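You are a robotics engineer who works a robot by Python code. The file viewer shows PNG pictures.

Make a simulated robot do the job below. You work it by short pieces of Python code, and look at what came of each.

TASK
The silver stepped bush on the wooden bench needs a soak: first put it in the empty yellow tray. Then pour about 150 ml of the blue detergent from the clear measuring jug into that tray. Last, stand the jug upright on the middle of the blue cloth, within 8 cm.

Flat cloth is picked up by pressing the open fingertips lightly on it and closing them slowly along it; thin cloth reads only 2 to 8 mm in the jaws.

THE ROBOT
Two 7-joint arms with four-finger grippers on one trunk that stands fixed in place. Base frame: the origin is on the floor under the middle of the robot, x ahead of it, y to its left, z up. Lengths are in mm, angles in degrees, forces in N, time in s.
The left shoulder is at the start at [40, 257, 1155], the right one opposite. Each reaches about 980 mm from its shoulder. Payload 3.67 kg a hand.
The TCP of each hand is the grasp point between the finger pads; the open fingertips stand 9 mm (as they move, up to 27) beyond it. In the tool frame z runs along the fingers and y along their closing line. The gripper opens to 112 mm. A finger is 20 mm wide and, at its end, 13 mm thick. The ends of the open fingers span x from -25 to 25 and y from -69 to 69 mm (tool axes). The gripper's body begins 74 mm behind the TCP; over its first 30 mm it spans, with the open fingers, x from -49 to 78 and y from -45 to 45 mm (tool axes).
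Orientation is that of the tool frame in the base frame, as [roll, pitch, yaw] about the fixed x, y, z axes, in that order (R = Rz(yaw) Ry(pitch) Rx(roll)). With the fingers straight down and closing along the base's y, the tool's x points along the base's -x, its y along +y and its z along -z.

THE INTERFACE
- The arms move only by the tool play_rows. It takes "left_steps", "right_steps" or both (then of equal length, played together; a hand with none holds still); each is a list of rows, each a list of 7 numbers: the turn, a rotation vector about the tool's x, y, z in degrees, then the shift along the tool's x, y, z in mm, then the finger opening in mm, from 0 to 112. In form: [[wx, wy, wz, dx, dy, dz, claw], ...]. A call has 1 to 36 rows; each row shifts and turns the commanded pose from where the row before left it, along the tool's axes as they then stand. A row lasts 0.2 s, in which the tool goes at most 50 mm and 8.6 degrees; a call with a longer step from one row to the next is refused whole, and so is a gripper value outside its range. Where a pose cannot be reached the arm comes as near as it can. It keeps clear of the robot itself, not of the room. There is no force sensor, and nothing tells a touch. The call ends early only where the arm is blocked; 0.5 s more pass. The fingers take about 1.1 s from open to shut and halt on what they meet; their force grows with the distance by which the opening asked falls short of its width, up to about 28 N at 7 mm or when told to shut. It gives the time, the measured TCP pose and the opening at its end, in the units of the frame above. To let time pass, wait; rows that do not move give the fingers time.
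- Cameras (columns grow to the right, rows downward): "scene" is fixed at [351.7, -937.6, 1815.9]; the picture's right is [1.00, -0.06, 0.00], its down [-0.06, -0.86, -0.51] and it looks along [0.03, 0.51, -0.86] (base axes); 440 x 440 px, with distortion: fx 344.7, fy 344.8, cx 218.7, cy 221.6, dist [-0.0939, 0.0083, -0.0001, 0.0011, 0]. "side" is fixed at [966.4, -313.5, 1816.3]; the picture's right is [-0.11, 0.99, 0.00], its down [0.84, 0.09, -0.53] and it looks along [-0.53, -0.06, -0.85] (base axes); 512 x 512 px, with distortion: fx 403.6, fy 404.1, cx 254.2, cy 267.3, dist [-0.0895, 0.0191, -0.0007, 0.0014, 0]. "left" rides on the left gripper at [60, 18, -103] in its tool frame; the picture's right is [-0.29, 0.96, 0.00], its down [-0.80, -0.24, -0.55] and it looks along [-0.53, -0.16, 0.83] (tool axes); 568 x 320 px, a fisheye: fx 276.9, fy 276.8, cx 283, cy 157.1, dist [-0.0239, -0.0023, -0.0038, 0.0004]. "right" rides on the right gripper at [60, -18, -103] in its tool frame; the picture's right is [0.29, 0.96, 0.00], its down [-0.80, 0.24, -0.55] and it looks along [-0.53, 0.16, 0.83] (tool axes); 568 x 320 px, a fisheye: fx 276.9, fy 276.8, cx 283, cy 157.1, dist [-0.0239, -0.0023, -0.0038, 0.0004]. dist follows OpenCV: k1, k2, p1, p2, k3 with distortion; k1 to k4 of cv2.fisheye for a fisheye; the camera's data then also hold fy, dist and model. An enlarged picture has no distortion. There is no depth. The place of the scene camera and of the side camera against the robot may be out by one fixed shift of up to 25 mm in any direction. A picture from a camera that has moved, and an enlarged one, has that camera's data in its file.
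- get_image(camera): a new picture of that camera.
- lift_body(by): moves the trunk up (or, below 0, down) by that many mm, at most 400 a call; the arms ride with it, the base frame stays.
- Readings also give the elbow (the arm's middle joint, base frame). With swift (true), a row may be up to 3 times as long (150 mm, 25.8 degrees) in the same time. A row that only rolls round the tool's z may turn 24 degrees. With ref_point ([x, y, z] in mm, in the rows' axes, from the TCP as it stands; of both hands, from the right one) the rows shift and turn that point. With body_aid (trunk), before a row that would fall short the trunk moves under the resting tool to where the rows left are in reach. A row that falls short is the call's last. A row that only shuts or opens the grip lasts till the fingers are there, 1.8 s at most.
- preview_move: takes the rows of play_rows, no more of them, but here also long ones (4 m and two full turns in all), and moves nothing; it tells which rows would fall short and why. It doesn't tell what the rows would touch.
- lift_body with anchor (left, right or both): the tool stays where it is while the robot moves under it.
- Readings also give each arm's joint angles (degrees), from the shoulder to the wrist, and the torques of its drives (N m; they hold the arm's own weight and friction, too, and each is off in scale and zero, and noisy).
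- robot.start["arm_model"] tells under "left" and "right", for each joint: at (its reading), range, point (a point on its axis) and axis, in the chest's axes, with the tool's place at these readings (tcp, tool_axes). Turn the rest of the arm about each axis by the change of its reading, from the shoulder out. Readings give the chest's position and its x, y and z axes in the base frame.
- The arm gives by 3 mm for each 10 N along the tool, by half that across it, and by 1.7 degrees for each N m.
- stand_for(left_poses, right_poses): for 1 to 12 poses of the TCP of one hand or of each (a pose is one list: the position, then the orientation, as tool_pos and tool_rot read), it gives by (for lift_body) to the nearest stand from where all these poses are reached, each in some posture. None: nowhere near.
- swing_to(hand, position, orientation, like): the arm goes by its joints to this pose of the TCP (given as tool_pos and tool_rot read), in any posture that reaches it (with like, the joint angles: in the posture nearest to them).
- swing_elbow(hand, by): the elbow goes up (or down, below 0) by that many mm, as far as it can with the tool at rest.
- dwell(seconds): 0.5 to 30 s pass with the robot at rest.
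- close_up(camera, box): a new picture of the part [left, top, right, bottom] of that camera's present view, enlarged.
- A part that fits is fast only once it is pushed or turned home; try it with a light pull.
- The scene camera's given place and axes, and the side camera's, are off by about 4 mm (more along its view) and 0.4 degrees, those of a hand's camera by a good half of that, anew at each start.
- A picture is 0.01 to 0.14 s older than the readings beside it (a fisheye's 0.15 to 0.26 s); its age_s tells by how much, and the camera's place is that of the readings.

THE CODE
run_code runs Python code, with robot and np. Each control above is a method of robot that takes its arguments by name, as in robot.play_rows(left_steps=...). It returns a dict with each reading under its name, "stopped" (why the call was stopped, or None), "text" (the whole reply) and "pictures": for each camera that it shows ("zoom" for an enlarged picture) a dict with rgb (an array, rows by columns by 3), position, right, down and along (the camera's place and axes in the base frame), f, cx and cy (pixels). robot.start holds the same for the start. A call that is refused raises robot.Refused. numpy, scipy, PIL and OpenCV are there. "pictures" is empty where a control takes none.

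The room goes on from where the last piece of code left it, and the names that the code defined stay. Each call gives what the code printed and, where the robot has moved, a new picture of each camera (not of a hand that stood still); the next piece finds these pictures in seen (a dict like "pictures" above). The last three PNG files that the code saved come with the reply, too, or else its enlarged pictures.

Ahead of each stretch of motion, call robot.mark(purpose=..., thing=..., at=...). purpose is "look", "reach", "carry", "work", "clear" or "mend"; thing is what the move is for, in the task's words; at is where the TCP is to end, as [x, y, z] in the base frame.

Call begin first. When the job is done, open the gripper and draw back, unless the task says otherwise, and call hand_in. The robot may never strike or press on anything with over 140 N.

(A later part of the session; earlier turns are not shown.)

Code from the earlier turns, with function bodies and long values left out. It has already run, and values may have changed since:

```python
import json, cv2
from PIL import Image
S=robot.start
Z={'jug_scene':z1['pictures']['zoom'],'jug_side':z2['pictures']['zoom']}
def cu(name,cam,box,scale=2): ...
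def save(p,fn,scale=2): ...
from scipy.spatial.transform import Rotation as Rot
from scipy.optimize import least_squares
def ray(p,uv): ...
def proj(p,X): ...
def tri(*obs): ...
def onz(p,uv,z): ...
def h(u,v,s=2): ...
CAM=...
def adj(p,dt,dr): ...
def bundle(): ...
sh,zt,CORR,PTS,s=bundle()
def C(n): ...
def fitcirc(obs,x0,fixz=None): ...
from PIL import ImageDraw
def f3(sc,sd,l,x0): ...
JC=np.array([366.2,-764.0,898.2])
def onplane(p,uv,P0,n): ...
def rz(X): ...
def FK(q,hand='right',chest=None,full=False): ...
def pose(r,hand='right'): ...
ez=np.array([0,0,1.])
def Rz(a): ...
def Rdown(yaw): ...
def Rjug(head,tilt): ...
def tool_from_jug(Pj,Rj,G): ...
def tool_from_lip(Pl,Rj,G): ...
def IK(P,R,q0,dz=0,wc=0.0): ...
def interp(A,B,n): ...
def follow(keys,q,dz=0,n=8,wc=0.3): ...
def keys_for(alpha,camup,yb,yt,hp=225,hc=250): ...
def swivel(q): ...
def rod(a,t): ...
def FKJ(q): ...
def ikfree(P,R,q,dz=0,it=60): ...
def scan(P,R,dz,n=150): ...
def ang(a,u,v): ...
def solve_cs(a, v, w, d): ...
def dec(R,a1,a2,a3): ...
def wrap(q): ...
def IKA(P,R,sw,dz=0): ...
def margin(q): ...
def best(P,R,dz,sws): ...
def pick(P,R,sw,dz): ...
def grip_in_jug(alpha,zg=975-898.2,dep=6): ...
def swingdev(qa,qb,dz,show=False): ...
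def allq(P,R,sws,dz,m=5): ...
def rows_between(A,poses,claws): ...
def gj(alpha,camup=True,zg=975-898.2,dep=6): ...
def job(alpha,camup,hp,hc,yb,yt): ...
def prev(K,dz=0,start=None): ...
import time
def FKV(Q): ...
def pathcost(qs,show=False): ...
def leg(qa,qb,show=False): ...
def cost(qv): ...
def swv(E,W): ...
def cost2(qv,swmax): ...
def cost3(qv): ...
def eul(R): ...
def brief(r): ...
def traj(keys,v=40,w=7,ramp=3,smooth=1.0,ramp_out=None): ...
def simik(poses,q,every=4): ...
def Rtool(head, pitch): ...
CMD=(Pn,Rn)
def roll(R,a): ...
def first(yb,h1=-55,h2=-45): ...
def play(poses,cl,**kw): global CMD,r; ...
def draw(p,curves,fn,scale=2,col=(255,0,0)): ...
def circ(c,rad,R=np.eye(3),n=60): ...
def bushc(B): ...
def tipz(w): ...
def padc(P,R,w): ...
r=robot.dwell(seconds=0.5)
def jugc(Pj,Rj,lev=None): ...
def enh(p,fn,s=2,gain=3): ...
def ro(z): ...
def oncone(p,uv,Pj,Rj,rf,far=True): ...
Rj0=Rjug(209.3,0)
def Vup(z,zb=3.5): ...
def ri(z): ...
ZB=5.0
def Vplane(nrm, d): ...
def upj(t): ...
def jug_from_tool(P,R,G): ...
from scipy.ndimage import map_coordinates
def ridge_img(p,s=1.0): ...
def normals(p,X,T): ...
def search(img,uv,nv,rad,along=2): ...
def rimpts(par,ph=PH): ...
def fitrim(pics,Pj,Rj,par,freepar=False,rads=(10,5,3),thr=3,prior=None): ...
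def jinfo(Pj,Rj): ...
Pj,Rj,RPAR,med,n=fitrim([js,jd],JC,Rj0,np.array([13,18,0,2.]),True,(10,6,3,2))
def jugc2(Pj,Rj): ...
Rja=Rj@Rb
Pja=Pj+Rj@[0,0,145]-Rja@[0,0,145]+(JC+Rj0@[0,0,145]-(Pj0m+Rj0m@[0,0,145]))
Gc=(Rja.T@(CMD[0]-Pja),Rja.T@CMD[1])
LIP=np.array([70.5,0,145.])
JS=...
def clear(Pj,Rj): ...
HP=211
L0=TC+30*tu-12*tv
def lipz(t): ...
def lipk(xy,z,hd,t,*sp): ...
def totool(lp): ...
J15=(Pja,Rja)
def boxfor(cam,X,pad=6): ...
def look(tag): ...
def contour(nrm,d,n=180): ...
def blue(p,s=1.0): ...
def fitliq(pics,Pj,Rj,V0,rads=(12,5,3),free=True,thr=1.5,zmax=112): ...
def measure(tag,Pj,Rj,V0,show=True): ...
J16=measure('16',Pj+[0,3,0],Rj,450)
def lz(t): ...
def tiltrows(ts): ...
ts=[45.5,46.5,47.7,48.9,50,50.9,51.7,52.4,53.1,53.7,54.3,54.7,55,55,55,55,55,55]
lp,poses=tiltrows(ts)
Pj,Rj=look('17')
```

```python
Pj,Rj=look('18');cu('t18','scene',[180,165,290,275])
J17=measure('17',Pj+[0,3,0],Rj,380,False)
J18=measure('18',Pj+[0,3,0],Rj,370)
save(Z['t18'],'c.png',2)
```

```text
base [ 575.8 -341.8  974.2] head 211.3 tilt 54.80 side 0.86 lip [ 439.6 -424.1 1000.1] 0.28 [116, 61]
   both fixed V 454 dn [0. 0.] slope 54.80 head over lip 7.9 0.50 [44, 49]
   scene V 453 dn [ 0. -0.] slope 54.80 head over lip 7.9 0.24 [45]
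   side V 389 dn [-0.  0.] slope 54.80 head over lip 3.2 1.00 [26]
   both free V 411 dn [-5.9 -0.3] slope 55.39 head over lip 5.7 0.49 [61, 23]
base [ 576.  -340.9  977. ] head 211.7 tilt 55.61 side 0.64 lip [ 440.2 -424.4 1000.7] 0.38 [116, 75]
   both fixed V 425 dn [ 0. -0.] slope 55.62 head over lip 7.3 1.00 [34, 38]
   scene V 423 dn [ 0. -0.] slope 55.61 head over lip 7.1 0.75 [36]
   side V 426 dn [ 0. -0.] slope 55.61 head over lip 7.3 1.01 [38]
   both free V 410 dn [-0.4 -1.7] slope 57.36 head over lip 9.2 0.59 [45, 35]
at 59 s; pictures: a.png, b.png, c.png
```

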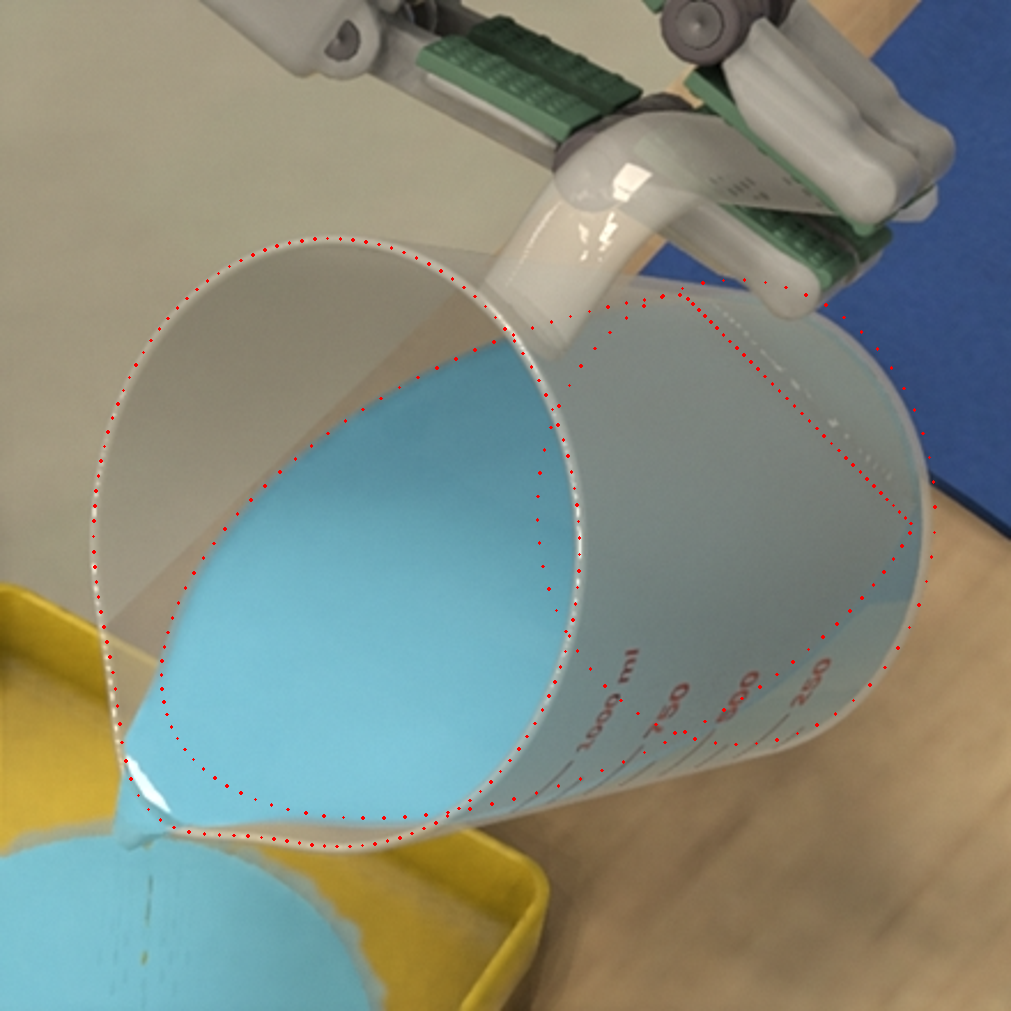

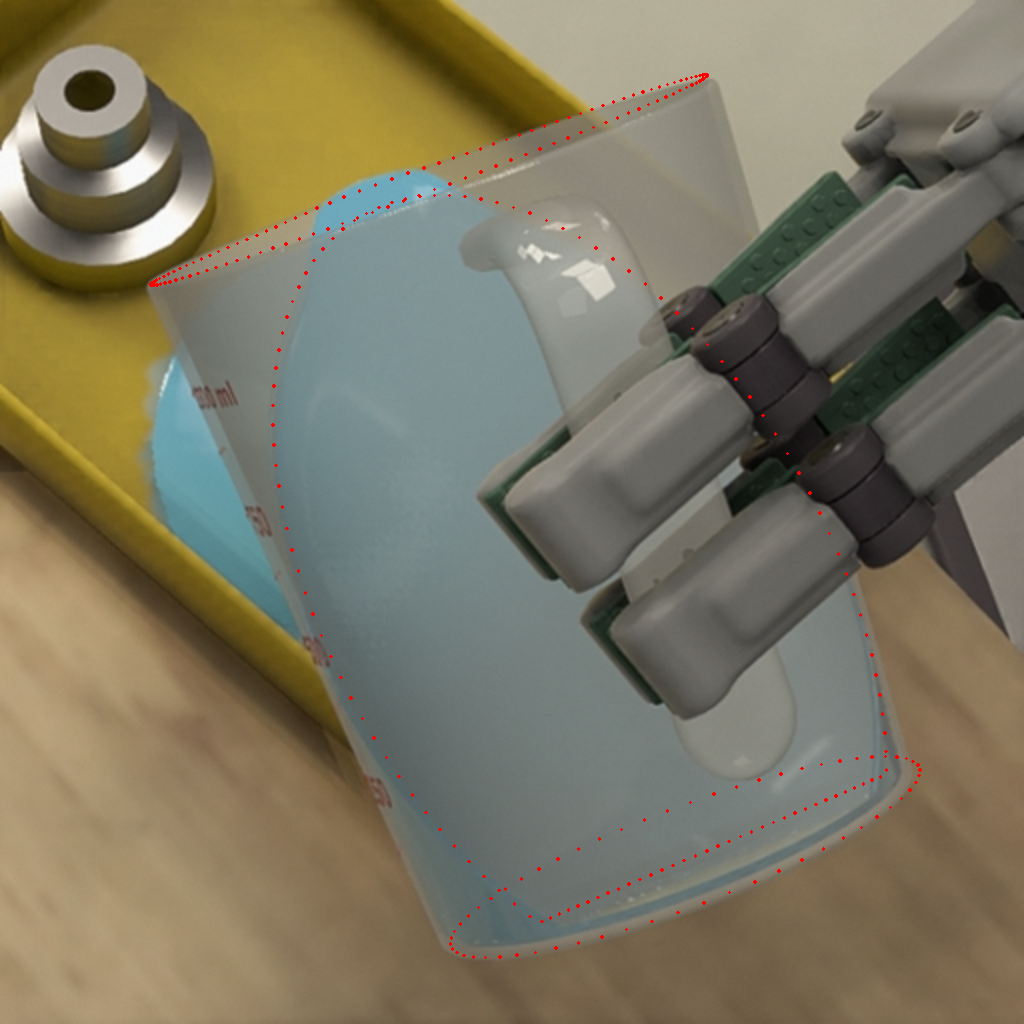

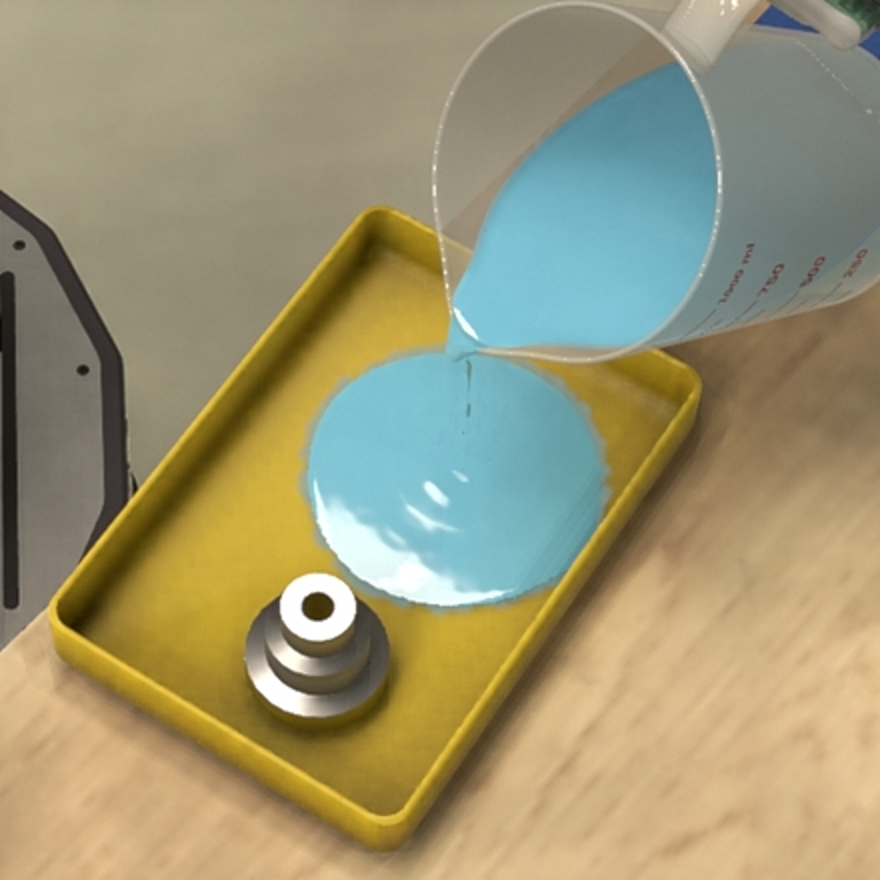

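```python
t0=time.time();zz_=robot.close_up(camera='right',box=[375,70,485,180]);Z['r19']=zz_['pictures']['zoom'];print(zz_['text'],time.time()-t0,zz_.keys())
enh(Z['r19'],'a.png',2,2.5);enh(Z['r15'],'b.png',2,2.5)
```

```text
3.34 times; it has an f, cx and cy of its own 15.249929666519165 dict_keys(['stopped', 'text', '3.34 times; it has an f, cx and cy of its own', 'pictures'])
at 62 s; pictures: a.png, b.png
```

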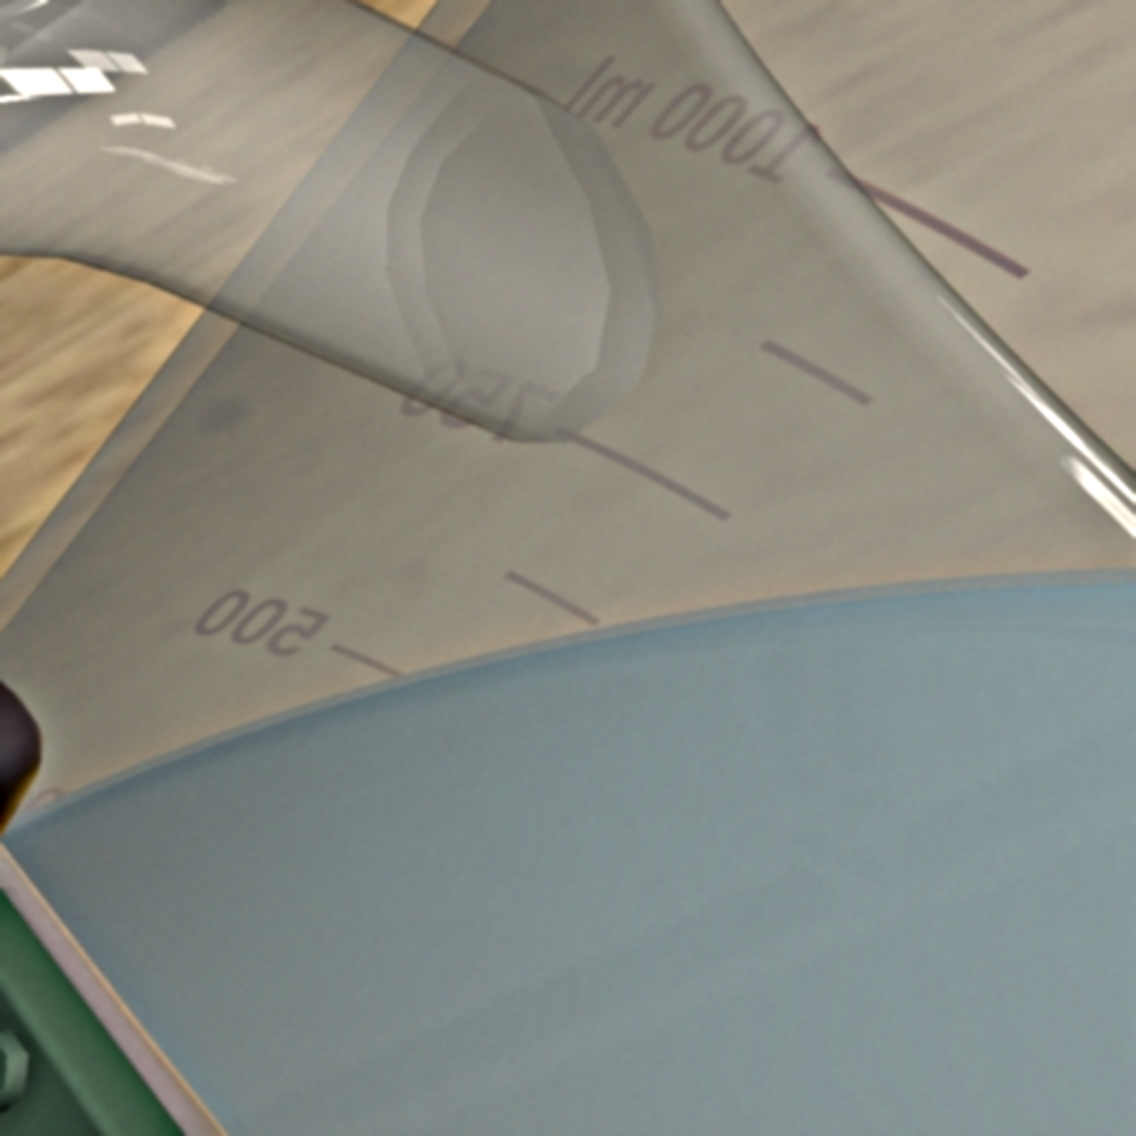

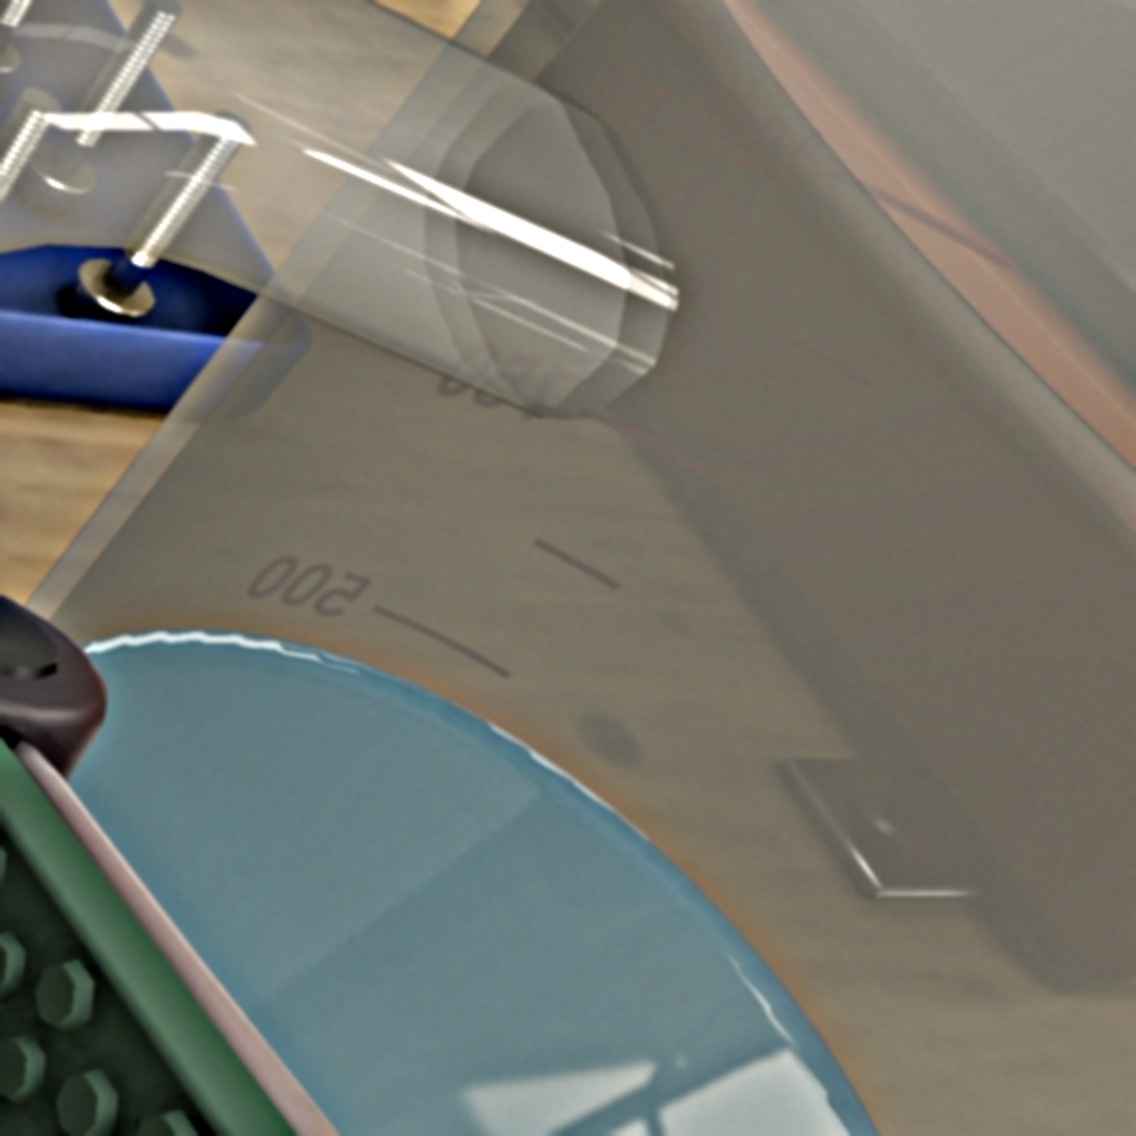

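```python
import os,glob
print(sorted(os.listdir('.'))[-24:])
s16=C('s16')
for n,qq in [(1000,[(586,768),(514,821)]),(875,[(584,795),(545,820)]),(750,[(642,772),(575,821)]),(625,[(642,798),(604,822)]),(500,[(699,775),(634,822)]),(375,[(701,800),(665,823)]),(250,[(758,777),(697,822)])]:
    o=[oncone(s16,h(*q,2.3),J16[0],J16[1],ro,False) for q in qq];print(n,[(np.round(x,1),round(np.degrees(np.arctan2(x[1],x[0])),1)) for x in o if x is not None])
Pj,Rj=jug_from_tool(*CMD,Gc)
for n,qq in [(1000,[(832,172),(1026,273)]),(875,[(765,345),(870,402)]),(750,[(560,431),(728,517)]),(625,[(508,574),(597,622)]),(500,[(333,648)])]:
    o=[oncone(Z['r19'],h(*q),Pj,Rj,ro) for q in qq];print(n,[(np.round(x,1),round(np.degrees(np.arctan2(x[1],x[0])),1)) for x in o if x is not None])
```

```text
['.link', '.mark', '.new', '.shown', 'a.png', 'b.png', 'c.png', 'now.json', 'pics', 'printed.txt']
1000 [(array([  4.6,  58.1, 119.5]), np.float64(85.4)), (array([ 22.7,  53.6, 118.2]), np.float64(67.0))]
875 [(array([ 12.4,  56.1, 106.6]), np.float64(77.5)), (array([ 21.9,  53. , 105.7]), np.float64(67.6))]
750 [(array([ 4.7, 56.3, 92.9]), np.float64(85.2)), (array([21.9, 52. , 91.6]), np.float64(67.2))]
625 [(array([12.4, 54.2, 78.7]), np.float64(77.1)), (array([21.9, 51. , 77.5]), np.float64(66.8))]
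500 [(array([ 4.5, 54.5, 65. ]), np.float64(85.2)), (array([21.4, 50.2, 63.6]), np.float64(66.9))]
375 [(array([12.1, 52.2, 49.6]), np.float64(77.0)), (array([21.4, 49. , 47.8]), np.float64(66.4))]
250 [(array([ 4. , 52.5, 35.2]), np.float64(85.6)), (array([20.5, 48.4, 33.3]), np.float64(67.0))]
1000 [(array([  5.1,  58.4, 124.9]), np.float64(85.0)), (array([ 22.4,  54.2, 125.1]), np.float64(67.6))]
875 [(array([ 12.5,  56.4, 111.7]), np.float64(77.5)), (array([ 22.1,  53.4, 111.9]), np.float64(67.5))]
750 [(array([ 4.8, 56.7, 98.3]), np.float64(85.2)), (array([21.6, 52.6, 98.4]), np.float64(67.7))]
625 [(array([11.9, 54.7, 84.3]), np.float64(77.8)), (array([21.1, 51.8, 84.5]), np.float64(67.9))]
500 [(array([ 4.5, 54.8, 69.8]), np.float64(85.4))]
at 62 s; pictures: none, as the robot has not moved
```

```python
from scipy.optimize import brentq
def mk(V,az): z=brentq(lambda z:Vup(z,ZB)-V,6,145);return np.array([ro(z)*np.cos(np.radians(az)),ro(z)*np.sin(np.radians(az)),z])
def markfit(p,Pj,Rj,obs):
    M=np.array([mk(V,az) for V,az,uv in obs]);U=np.array([uv for V,az,uv in obs]);c=np.array([12,54,85.])
    def ap(x): R_=Rj@Rot.from_rotvec(np.radians(x[3:])).as_matrix();return Pj+Rj@(c+x[:3])-R_@c,R_
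    def res(x): P_,R_=ap(x);return np.r_[(proj(p,P_+M@R_.T)-U).ravel(),x[:3]/3,x[3:]/0.7]
    s_=least_squares(res,np.zeros(6));return (*ap(s_.x),s_.x,np.abs(s_.fun[:-6]).max())
def waterV(p,Pj,Rj,uvs,tilt):
    X=np.array([oncone(p,uv,Pj,Rj,ri) for uv in uvs]);n=upj(tilt);c=np.polyfit(X[:,0],X[:,2],1)
    return [round(Vplane(n,n@x)) for x in X],np.round(X[:,0]),'own slope %.1f'%np.degrees(np.arctan(c[0]))
MO=[(1000,85.3,h(832,172)),(1000,67.4,h(1026,273)),(875,77.4,h(765,345)),(875,67.4,h(870,402)),(750,85.3,h(560,431)),(750,67.4,h(728,517)),(625,77.4,h(508,574)),(625,67.4,h(597,622)),(500,85.3,h(333,648))]
P_,R_,x,e=markfit(Z['r19'],Pj,Rj,MO);print(x,e)
print('55 now ',waterV(Z['r19'],P_,R_,[h(*q) for q in [(40,815),(200,748),(400,685),(600,634),(800,601),(1000,583)]],54.8))
print('55 film',waterV(Z['r19'],P_,R_,[h(*q) for q in [(40,806),(200,739),(400,675),(600,624),(800,590),(1000,571)]],54.8))
MO15=[(1000,67.4,h(1008,264)),(875,67.4,h(868,384)),(625,77.4,h(535,541)),(625,67.4,h(619,587)),(500,85.3,h(376,608)),(500,67.4,h(509,675))]
P5,R5,x,e=markfit(Z['r15'],*J15,MO15);print(x,e)
print('upright',waterV(Z['r15'],P5,R5,[h(*q) for q in [(180,630),(330,653),(430,688),(520,739),(650,836),(780,980)]],2.4))
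print(sorted(os.listdir('pics'))[-22:])
```

```text
[-1.8 -1.6  3.3 -0.   0.5  1.4] 1.4193467778641207
55 now  ([408, 410, 409, 415, 416, 416], array([-10.,  -0.,  11.,  20.,  29.,  36.]), 'own slope 55.3')
55 film ([431, 428, 425, 429, 429, 428], array([-11.,  -1.,  10.,  20.,  28.,  35.]), 'own slope 54.7')
[-0.3 -2.2  3.   0.   0.1  0.3] 1.193253120918655
upright ([447, 452, 458, 458, 460, 457], array([-16.,   3.,  14.,  24.,  37.,  48.]), 'own slope 3.6')
['104_zoom.json', '104_zoom.png', '105_zoom.json', '105_zoom.png', '106_zoom.json', '106_zoom.png', '107_left.json', '107_left.png', '107_right.json', '107_right.png', '107_scene.json', '107_scene.png', '107_side.json', '107_side.png', '108_zoom.json', '108_zoom.png', '109_zoom.json', '109_zoom.png', '110_zoom.json', '110_zoom.png', '111_zoom.json', '111_zoom.png']
at 62 s; pictures: none, as the robot has not moved
```

```python
REF=dict(Z['r19']);JP,JR=P_,R_
def readV(rgb,tilt,dbg=None):
    im=rgb.astype(float);b=cv2.GaussianBlur(im[...,2]-im[...,0],(0,0),1.2);b=cv2.blur(b,(5,1))
    g=np.zeros_like(b);g[2:-2]=b[4:]-b[:-4];n=upj(tilt);out=[];uvs=[]
    for u in range(150,560,12):
        v0=255;v=v0+int(np.argmax(g[v0:500,u]))
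        if g[v,u]<5: continue
        X=oncone(REF,(u,v),JP,JR,ri)
        if X is not None and 4<X[0]<36: out.append((Vplane(n,n@X),X[0],X[2]));uvs.append((u,v))
    out=np.array(out)
    if dbg:
        I=Image.fromarray(rgb).resize((1136,1136),Image.BICUBIC);d=ImageDraw.Draw(I)
        for u,v in uvs: d.ellipse([2*u-2,2*v-2,2*u+3,2*v+3],fill=(255,0,0))
        for V,az,uv in MO: d.ellipse([2*uv[0]-2,2*uv[1]-2,2*uv[0]+3,2*uv[1]+3],fill=(0,255,0))
        I.save(dbg)
    if len(out)<8: return np.nan,99,0
    m=np.median(out[:,0]);return m,np.median(np.abs(out[:,0]-m)),np.degrees(np.arctan(np.polyfit(out[:,1],out[:,2],1)[0]))
t0=time.time();print(readV(Z['r19']['rgb'],54.9,'a.png'),time.time()-t0)
for t in (58,59,60,61): print(t,[round(Vplane(upj(t),upj(t)@LIP+hd)) for hd in (0,3,4,5,6,8)])
print(55,[round(Vplane(upj(54.9),upj(54.9)@LIP+hd)) for hd in (0,3,4,5,6,8)])
```

```text
(np.float64(423.0509739078415), np.float64(0.521260606020121), np.float64(54.85517600740026)) 0.8658468723297119
58 [277, 313, 326, 338, 351, 378]
59 [256, 291, 303, 316, 329, 355]
60 [236, 270, 282, 294, 307, 332]
61 [217, 250, 261, 273, 285, 310]
55 [345, 384, 397, 410, 424, 452]
at 62 s; pictures: a.png
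```

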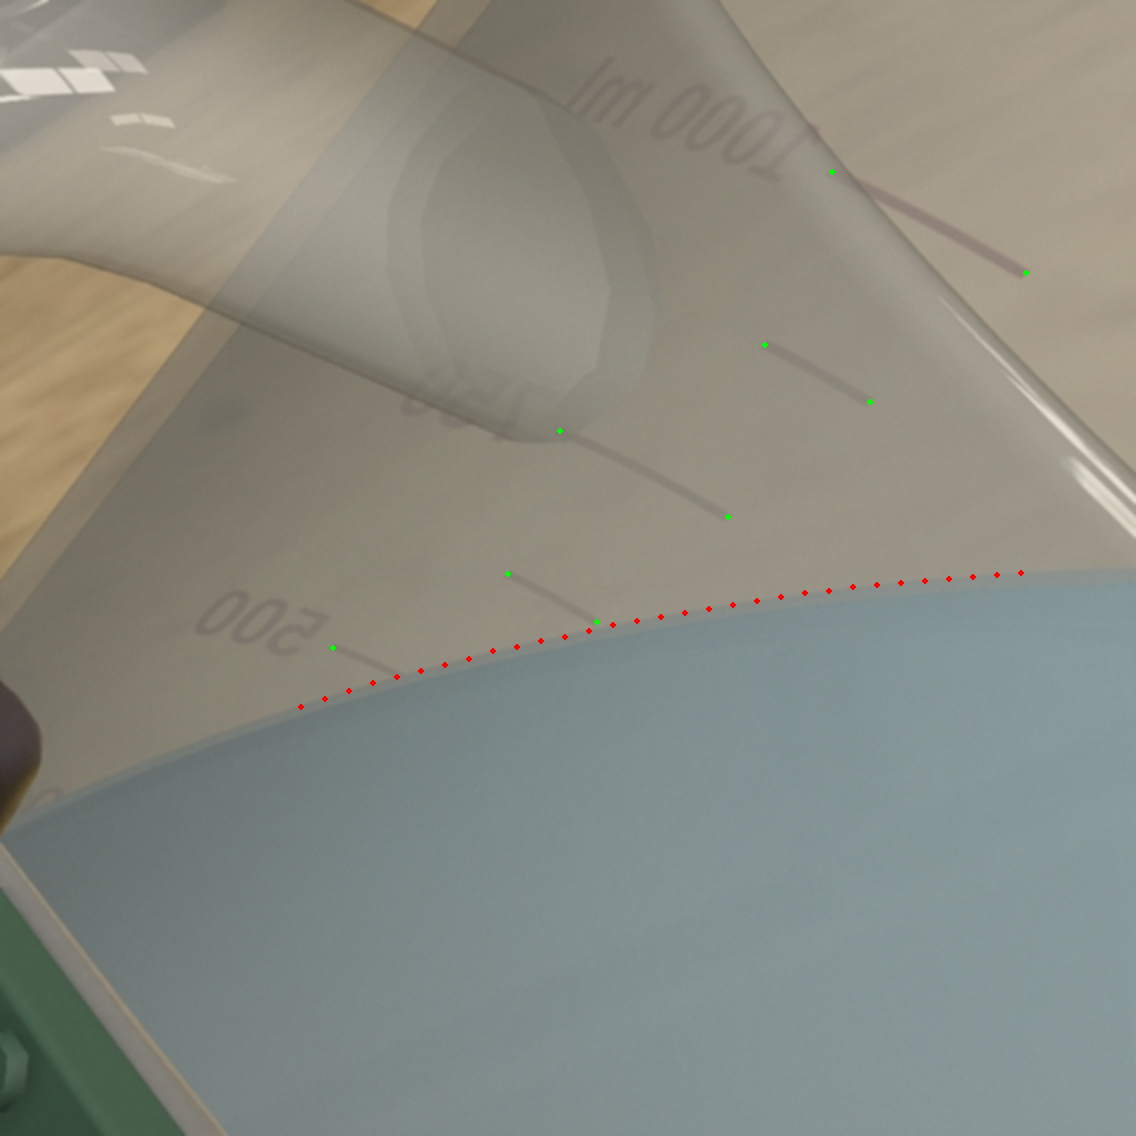

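```python
def blu(rgb):
    im=rgb.astype(float);return cv2.blur(cv2.GaussianBlur(im[...,2]-im[...,0],(0,0),1.0),(5,1))
b=blu(Z['r19']['rgb']);print(np.round(b[300:340,300]))
def readV(rgb,tilt,dbg=None,lev=0.0):
    b=blu(rgb);n=upj(tilt);out=[];uvs=[]
    for u in range(180,560,20):
        col=b[255:540,u];deep=np.median(col[-25:]);dry=np.median(col[:15]);th=dry+0.75*(deep-dry)
        k=np.where(col<th)[0]
        if not len(k) or deep-dry<15: continue
        v=255+k[-1]+.5;X=oncone(REF,(u,v),JP,JR,ri)
        if X is not None and 4<X[0]<36: out.append((Vplane(n,n@X),X[0],X[2]));uvs.append((u,v))
    out=np.array(out)
    if dbg:
        I=Image.fromarray(rgb).resize((1136,1136),Image.BICUBIC);d=ImageDraw.Draw(I)
        for u,v in uvs: d.ellipse([2*u-2,2*v-2,2*u+3,2*v+3],fill=(255,0,0))
        for V,az,uv in MO: d.ellipse([2*uv[0]-2,2*uv[1]-2,2*uv[0]+3,2*uv[1]+3],fill=(0,255,0))
        I.save(dbg)
    if len(out)<6: return np.nan,99,0
    m=np.median(out[:,0]);return round(m,1),round(np.median(np.abs(out[:,0]-m)),1),round(np.degrees(np.arctan(np.polyfit(out[:,1],out[:,2],1)[0])),1)
print(readV(Z['r19']['rgb'],54.9))
LOG=[]
def shot(tilt,dbg=None):
    p=robot.close_up(camera='right',box=[375,70,485,180])['pictures']['zoom'];v=readV(p['rgb'],tilt,dbg);LOG.append((r['t'],tilt,v,p));print('after t',r['t'],v);return v
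shot(54.9)
ts=[55.3,55.9,56.6,57.3,58,58.6,59.1,59.4,59.5,59.5,59.5,59.5]
lp,poses=tiltrows(ts)
robot.mark(purpose='work',thing='blue detergent',at=poses[-1][0].tolist())
play(poses,[0]*len(poses));LCUR=(*lp[-1],0)
shot(59.3)
r=robot.dwell(seconds=1.0);shot(59.3,'a.png')
cu('t20','scene',[180,165,290,275]);save(Z['t20'],'b.png',2)
```

```text
[-19. -20. -20. -20. -19. -19. -19. -19. -19. -18. -18. -17. -15. -11.  -6.  -2.   0.   2.   4.   7.  11.  13.  15.  15.  15.  15.  15.  15.  16.  16.  16.
  16.  16.  15.  15.  15.  15.  15.  15.  15.]
(np.float64(409.8), np.float64(0.8), np.float64(55.1))
after t 51.8 (np.float64(407.5), np.float64(1.0), np.float64(55.2))
t 68.5 stopped None [555.2, -347.7, 1106.7] [-102.2, -30.7, -125.8] w 9.7 q [ -3.2  24.8 -20.7 122.9 -51.6 -78.4 -53. ] elbow [52.4, -392.5, 1050.0] sw 154 chest [6.5, -0.9, 1374.0] tq [13.78, 5.78, 3.47, 15.85, -1.78, 0.96, -0.02]
err [ 0.1  0.3 -0.7] [-0.  -0.1  0.2]
after t 68.5 (np.float64(357.3), np.float64(1.1), np.float64(59.7))
after t 70.4 (np.float64(333.7), np.float64(1.4), np.float64(59.8))
at 72 s; pictures: scene, right, side, a.png, b.png
```

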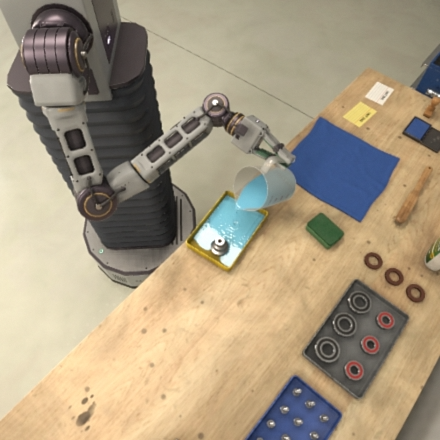

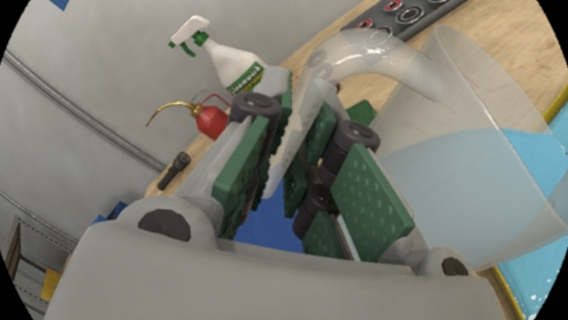

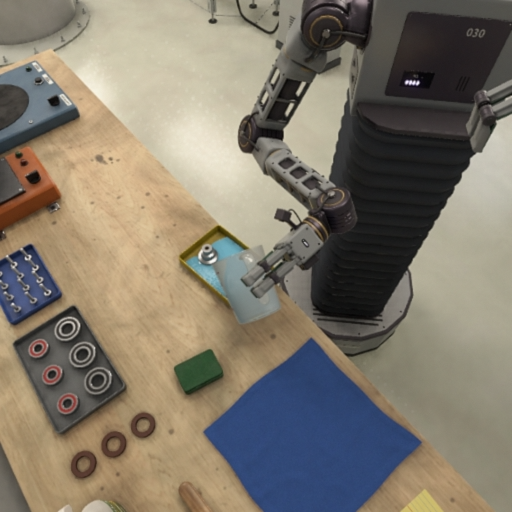

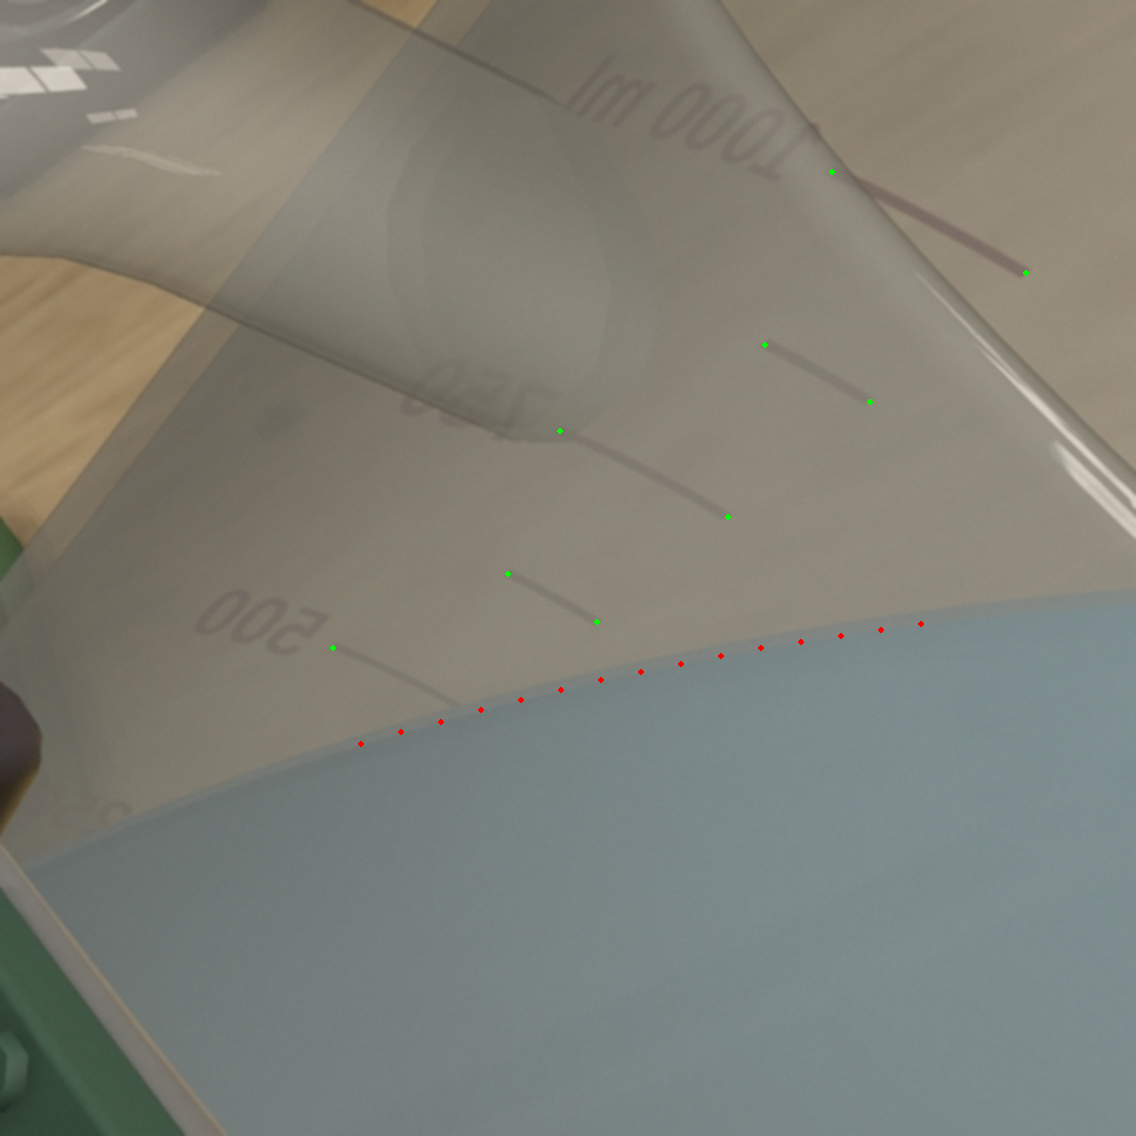

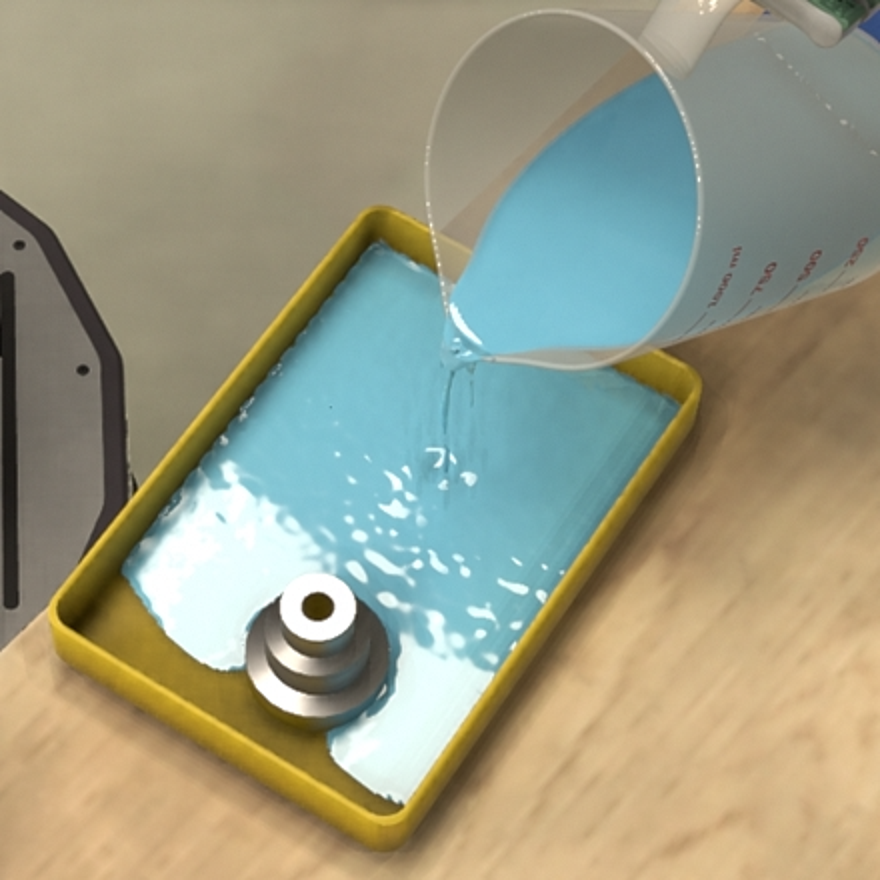

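```python
last=999
for i in range(8):
    v=shot(59.3,'a.png')[0]
    if not np.isfinite(v) or v<=304 or last-v<1.0: break
    last=v;r=robot.dwell(seconds=0.5 if v<312 else 1.0)
ts=[59,57.8,56,54,52,50,48.2,46.7,45.6,45,45,45]
lp,poses=tiltrows(ts)
robot.mark(purpose='work',thing='blue detergent',at=poses[-1][0].tolist())
play(poses,[0]*len(poses));LCUR=(*lp[-1],0)
Pj,Rj=look('21');cu('t21','scene',[180,165,290,275]);cu('r21','right',[375,70,485,180])
save(Z['t21'],'b.png',2);save(Z['s21'],'c.png',2.3)
```

```text
after t 70.4 (np.float64(310.5), np.float64(0.7), np.float64(59.7))
after t 77.8 (np.float64(307.8), np.float64(0.7), np.float64(59.7))
after t 79.8 (np.float64(305.9), np.float64(0.9), np.float64(59.7))
after t 81.7 (np.float64(305.1), np.float64(0.6), np.float64(59.7))
t 85.2 stopped None [575.6, -336.1, 1089.4] [-110.0, -43.9, -121.2] w 9.7 q [  3.   23.  -24.1 117.1 -49.3 -83.5 -66.6] elbow [87.9, -382.4, 1050.1] sw 154 chest [6.6, -0.8, 1374.0] tq [16.24, 5.36, 3.03, 15.31, -1.64, 0.8, -0.05]
err [ 0.7  0.  -1.2] [-0.1 -0.1  0.1]
at 86 s; pictures: scene, right, side, a.png, b.png, c.png
```

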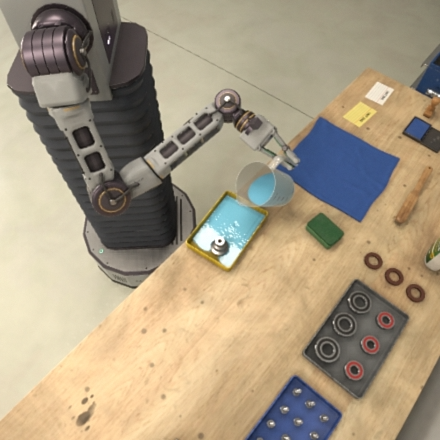

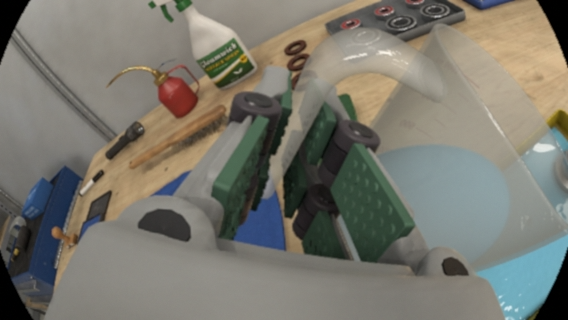

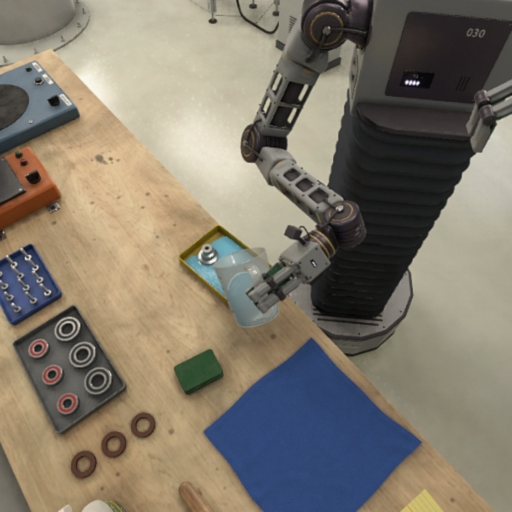

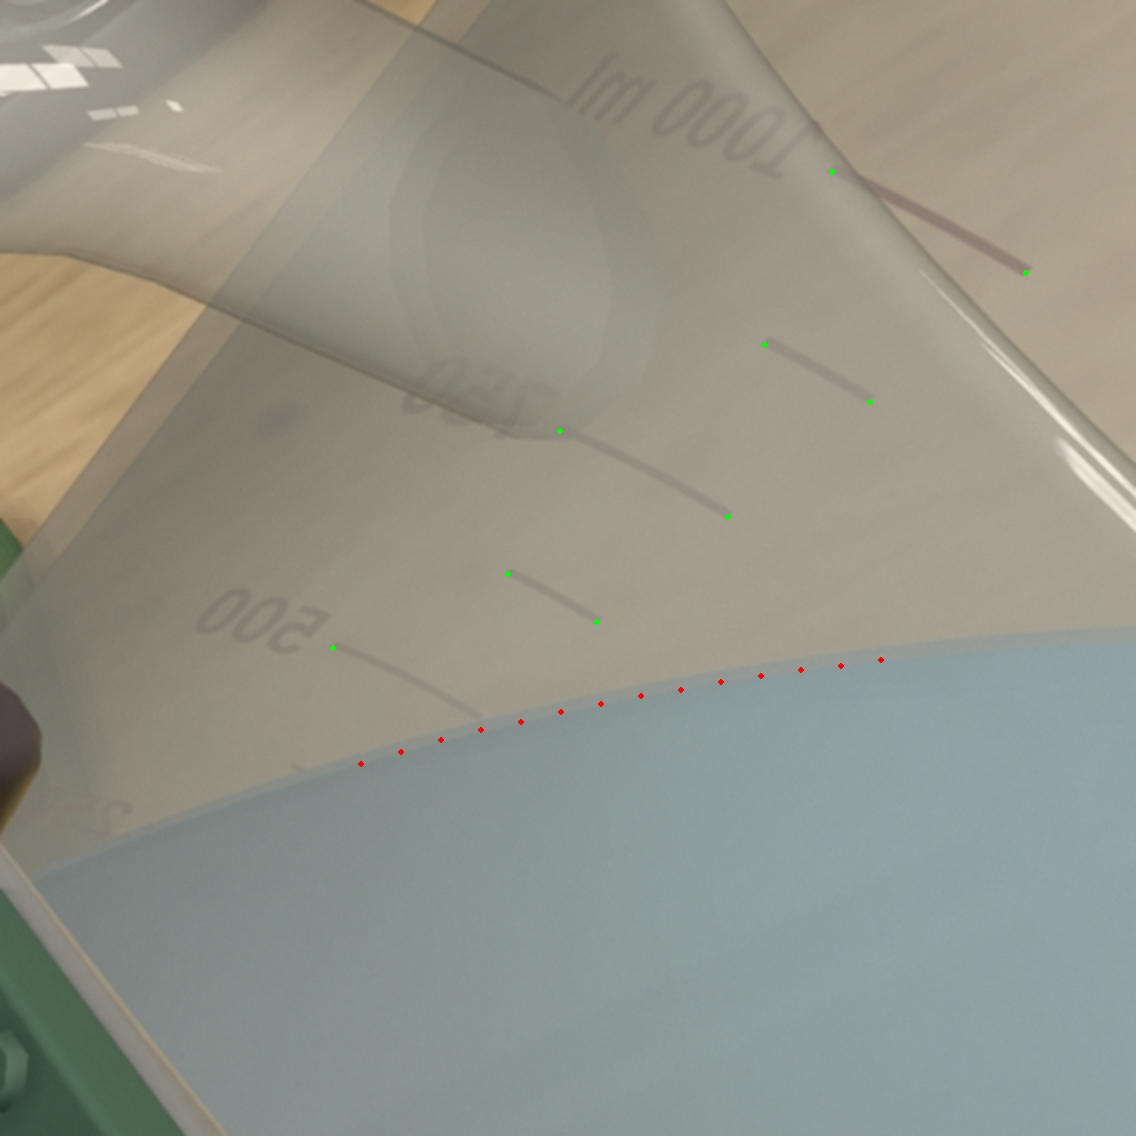

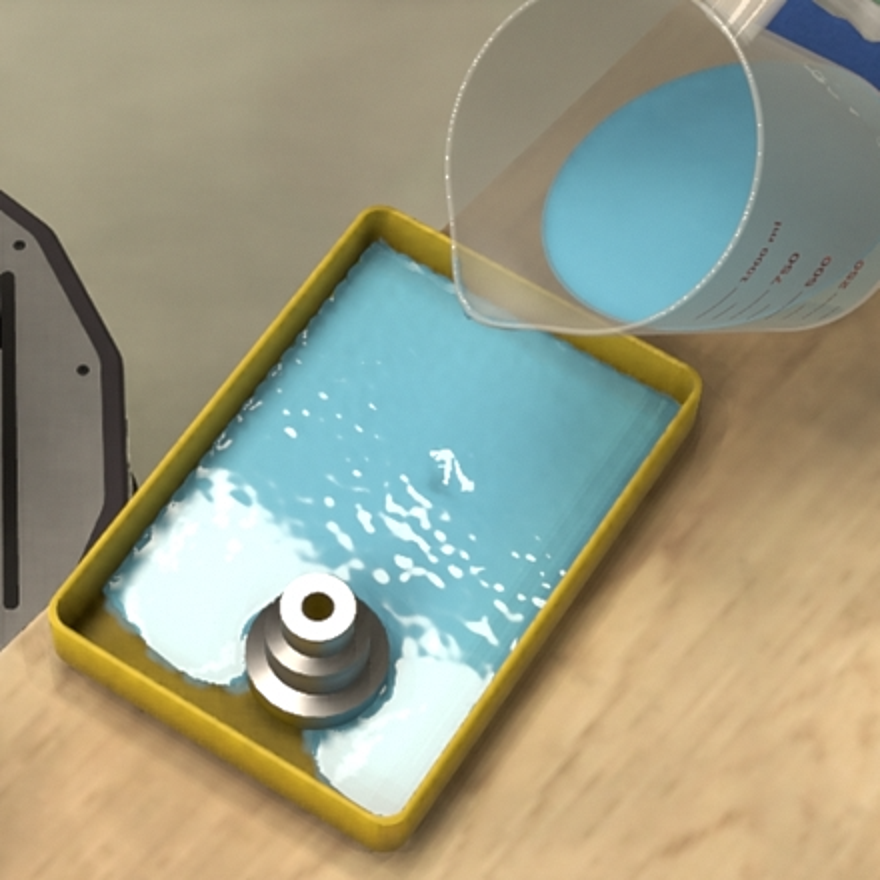

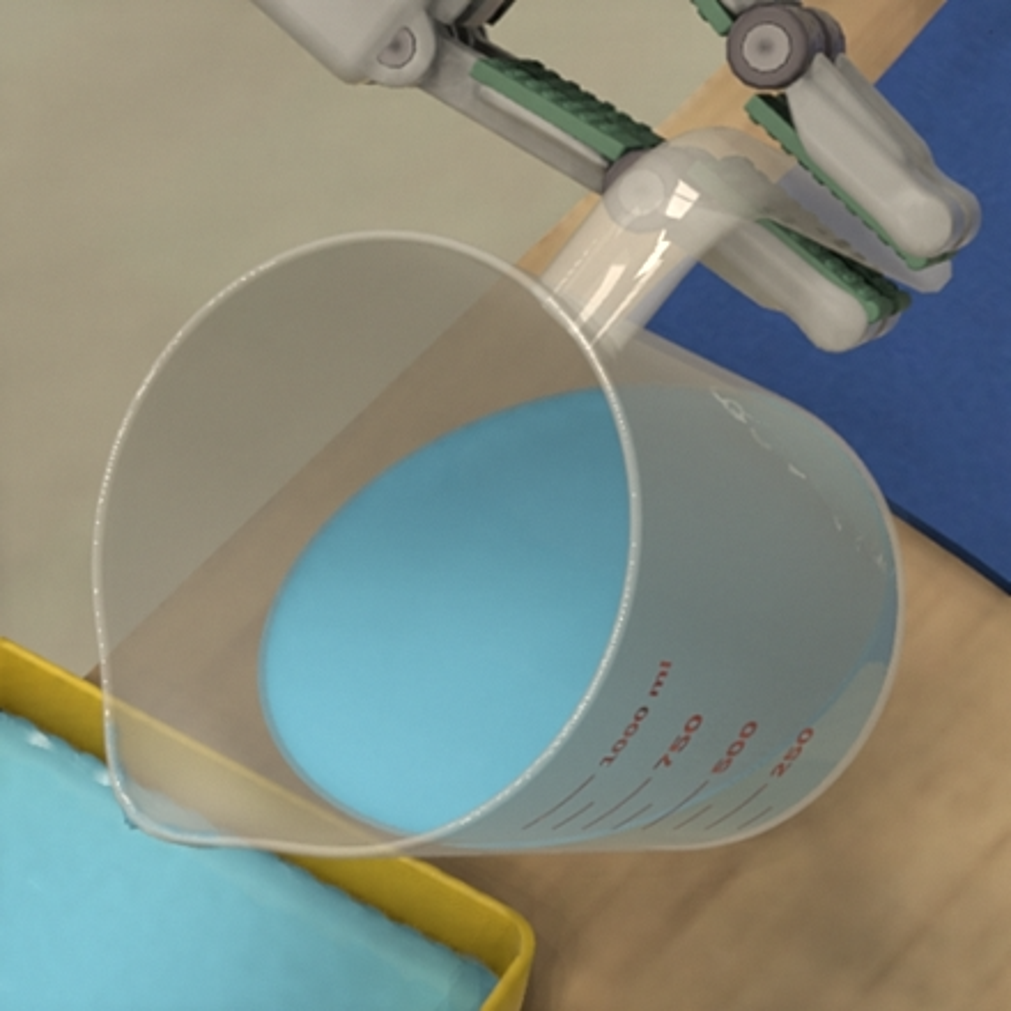

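```python
print('hand',readV(Z['r21']['rgb'],44.6,'c.png'))
J21=measure('21',J16[0],J16[1],305)
```

```text
hand (np.float64(306.9), np.float64(1.1), np.float64(45.4))
base [ 570.4 -346.   965.2] head 211.1 tilt 44.83 side 0.59 lip [ 439.8 -424.2 1018.3] 0.24 [120, 76]
   both fixed V 324 dn [ 0. -0.] slope 44.83 head over lip -21.0 0.57 [92, 30]
   scene V 325 dn [ 0. -0.] slope 44.83 head over lip -21.0 0.55 [93]
   side V 289 dn [-0. -0.] slope 44.83 head over lip -24.3 0.27 [48]
   both free V 333 dn [ 1.9 -0.5] slope 45.34 head over lip -19.2 0.29 [94, 25]
at 86 s; pictures: c.png, a.png, b.png
```

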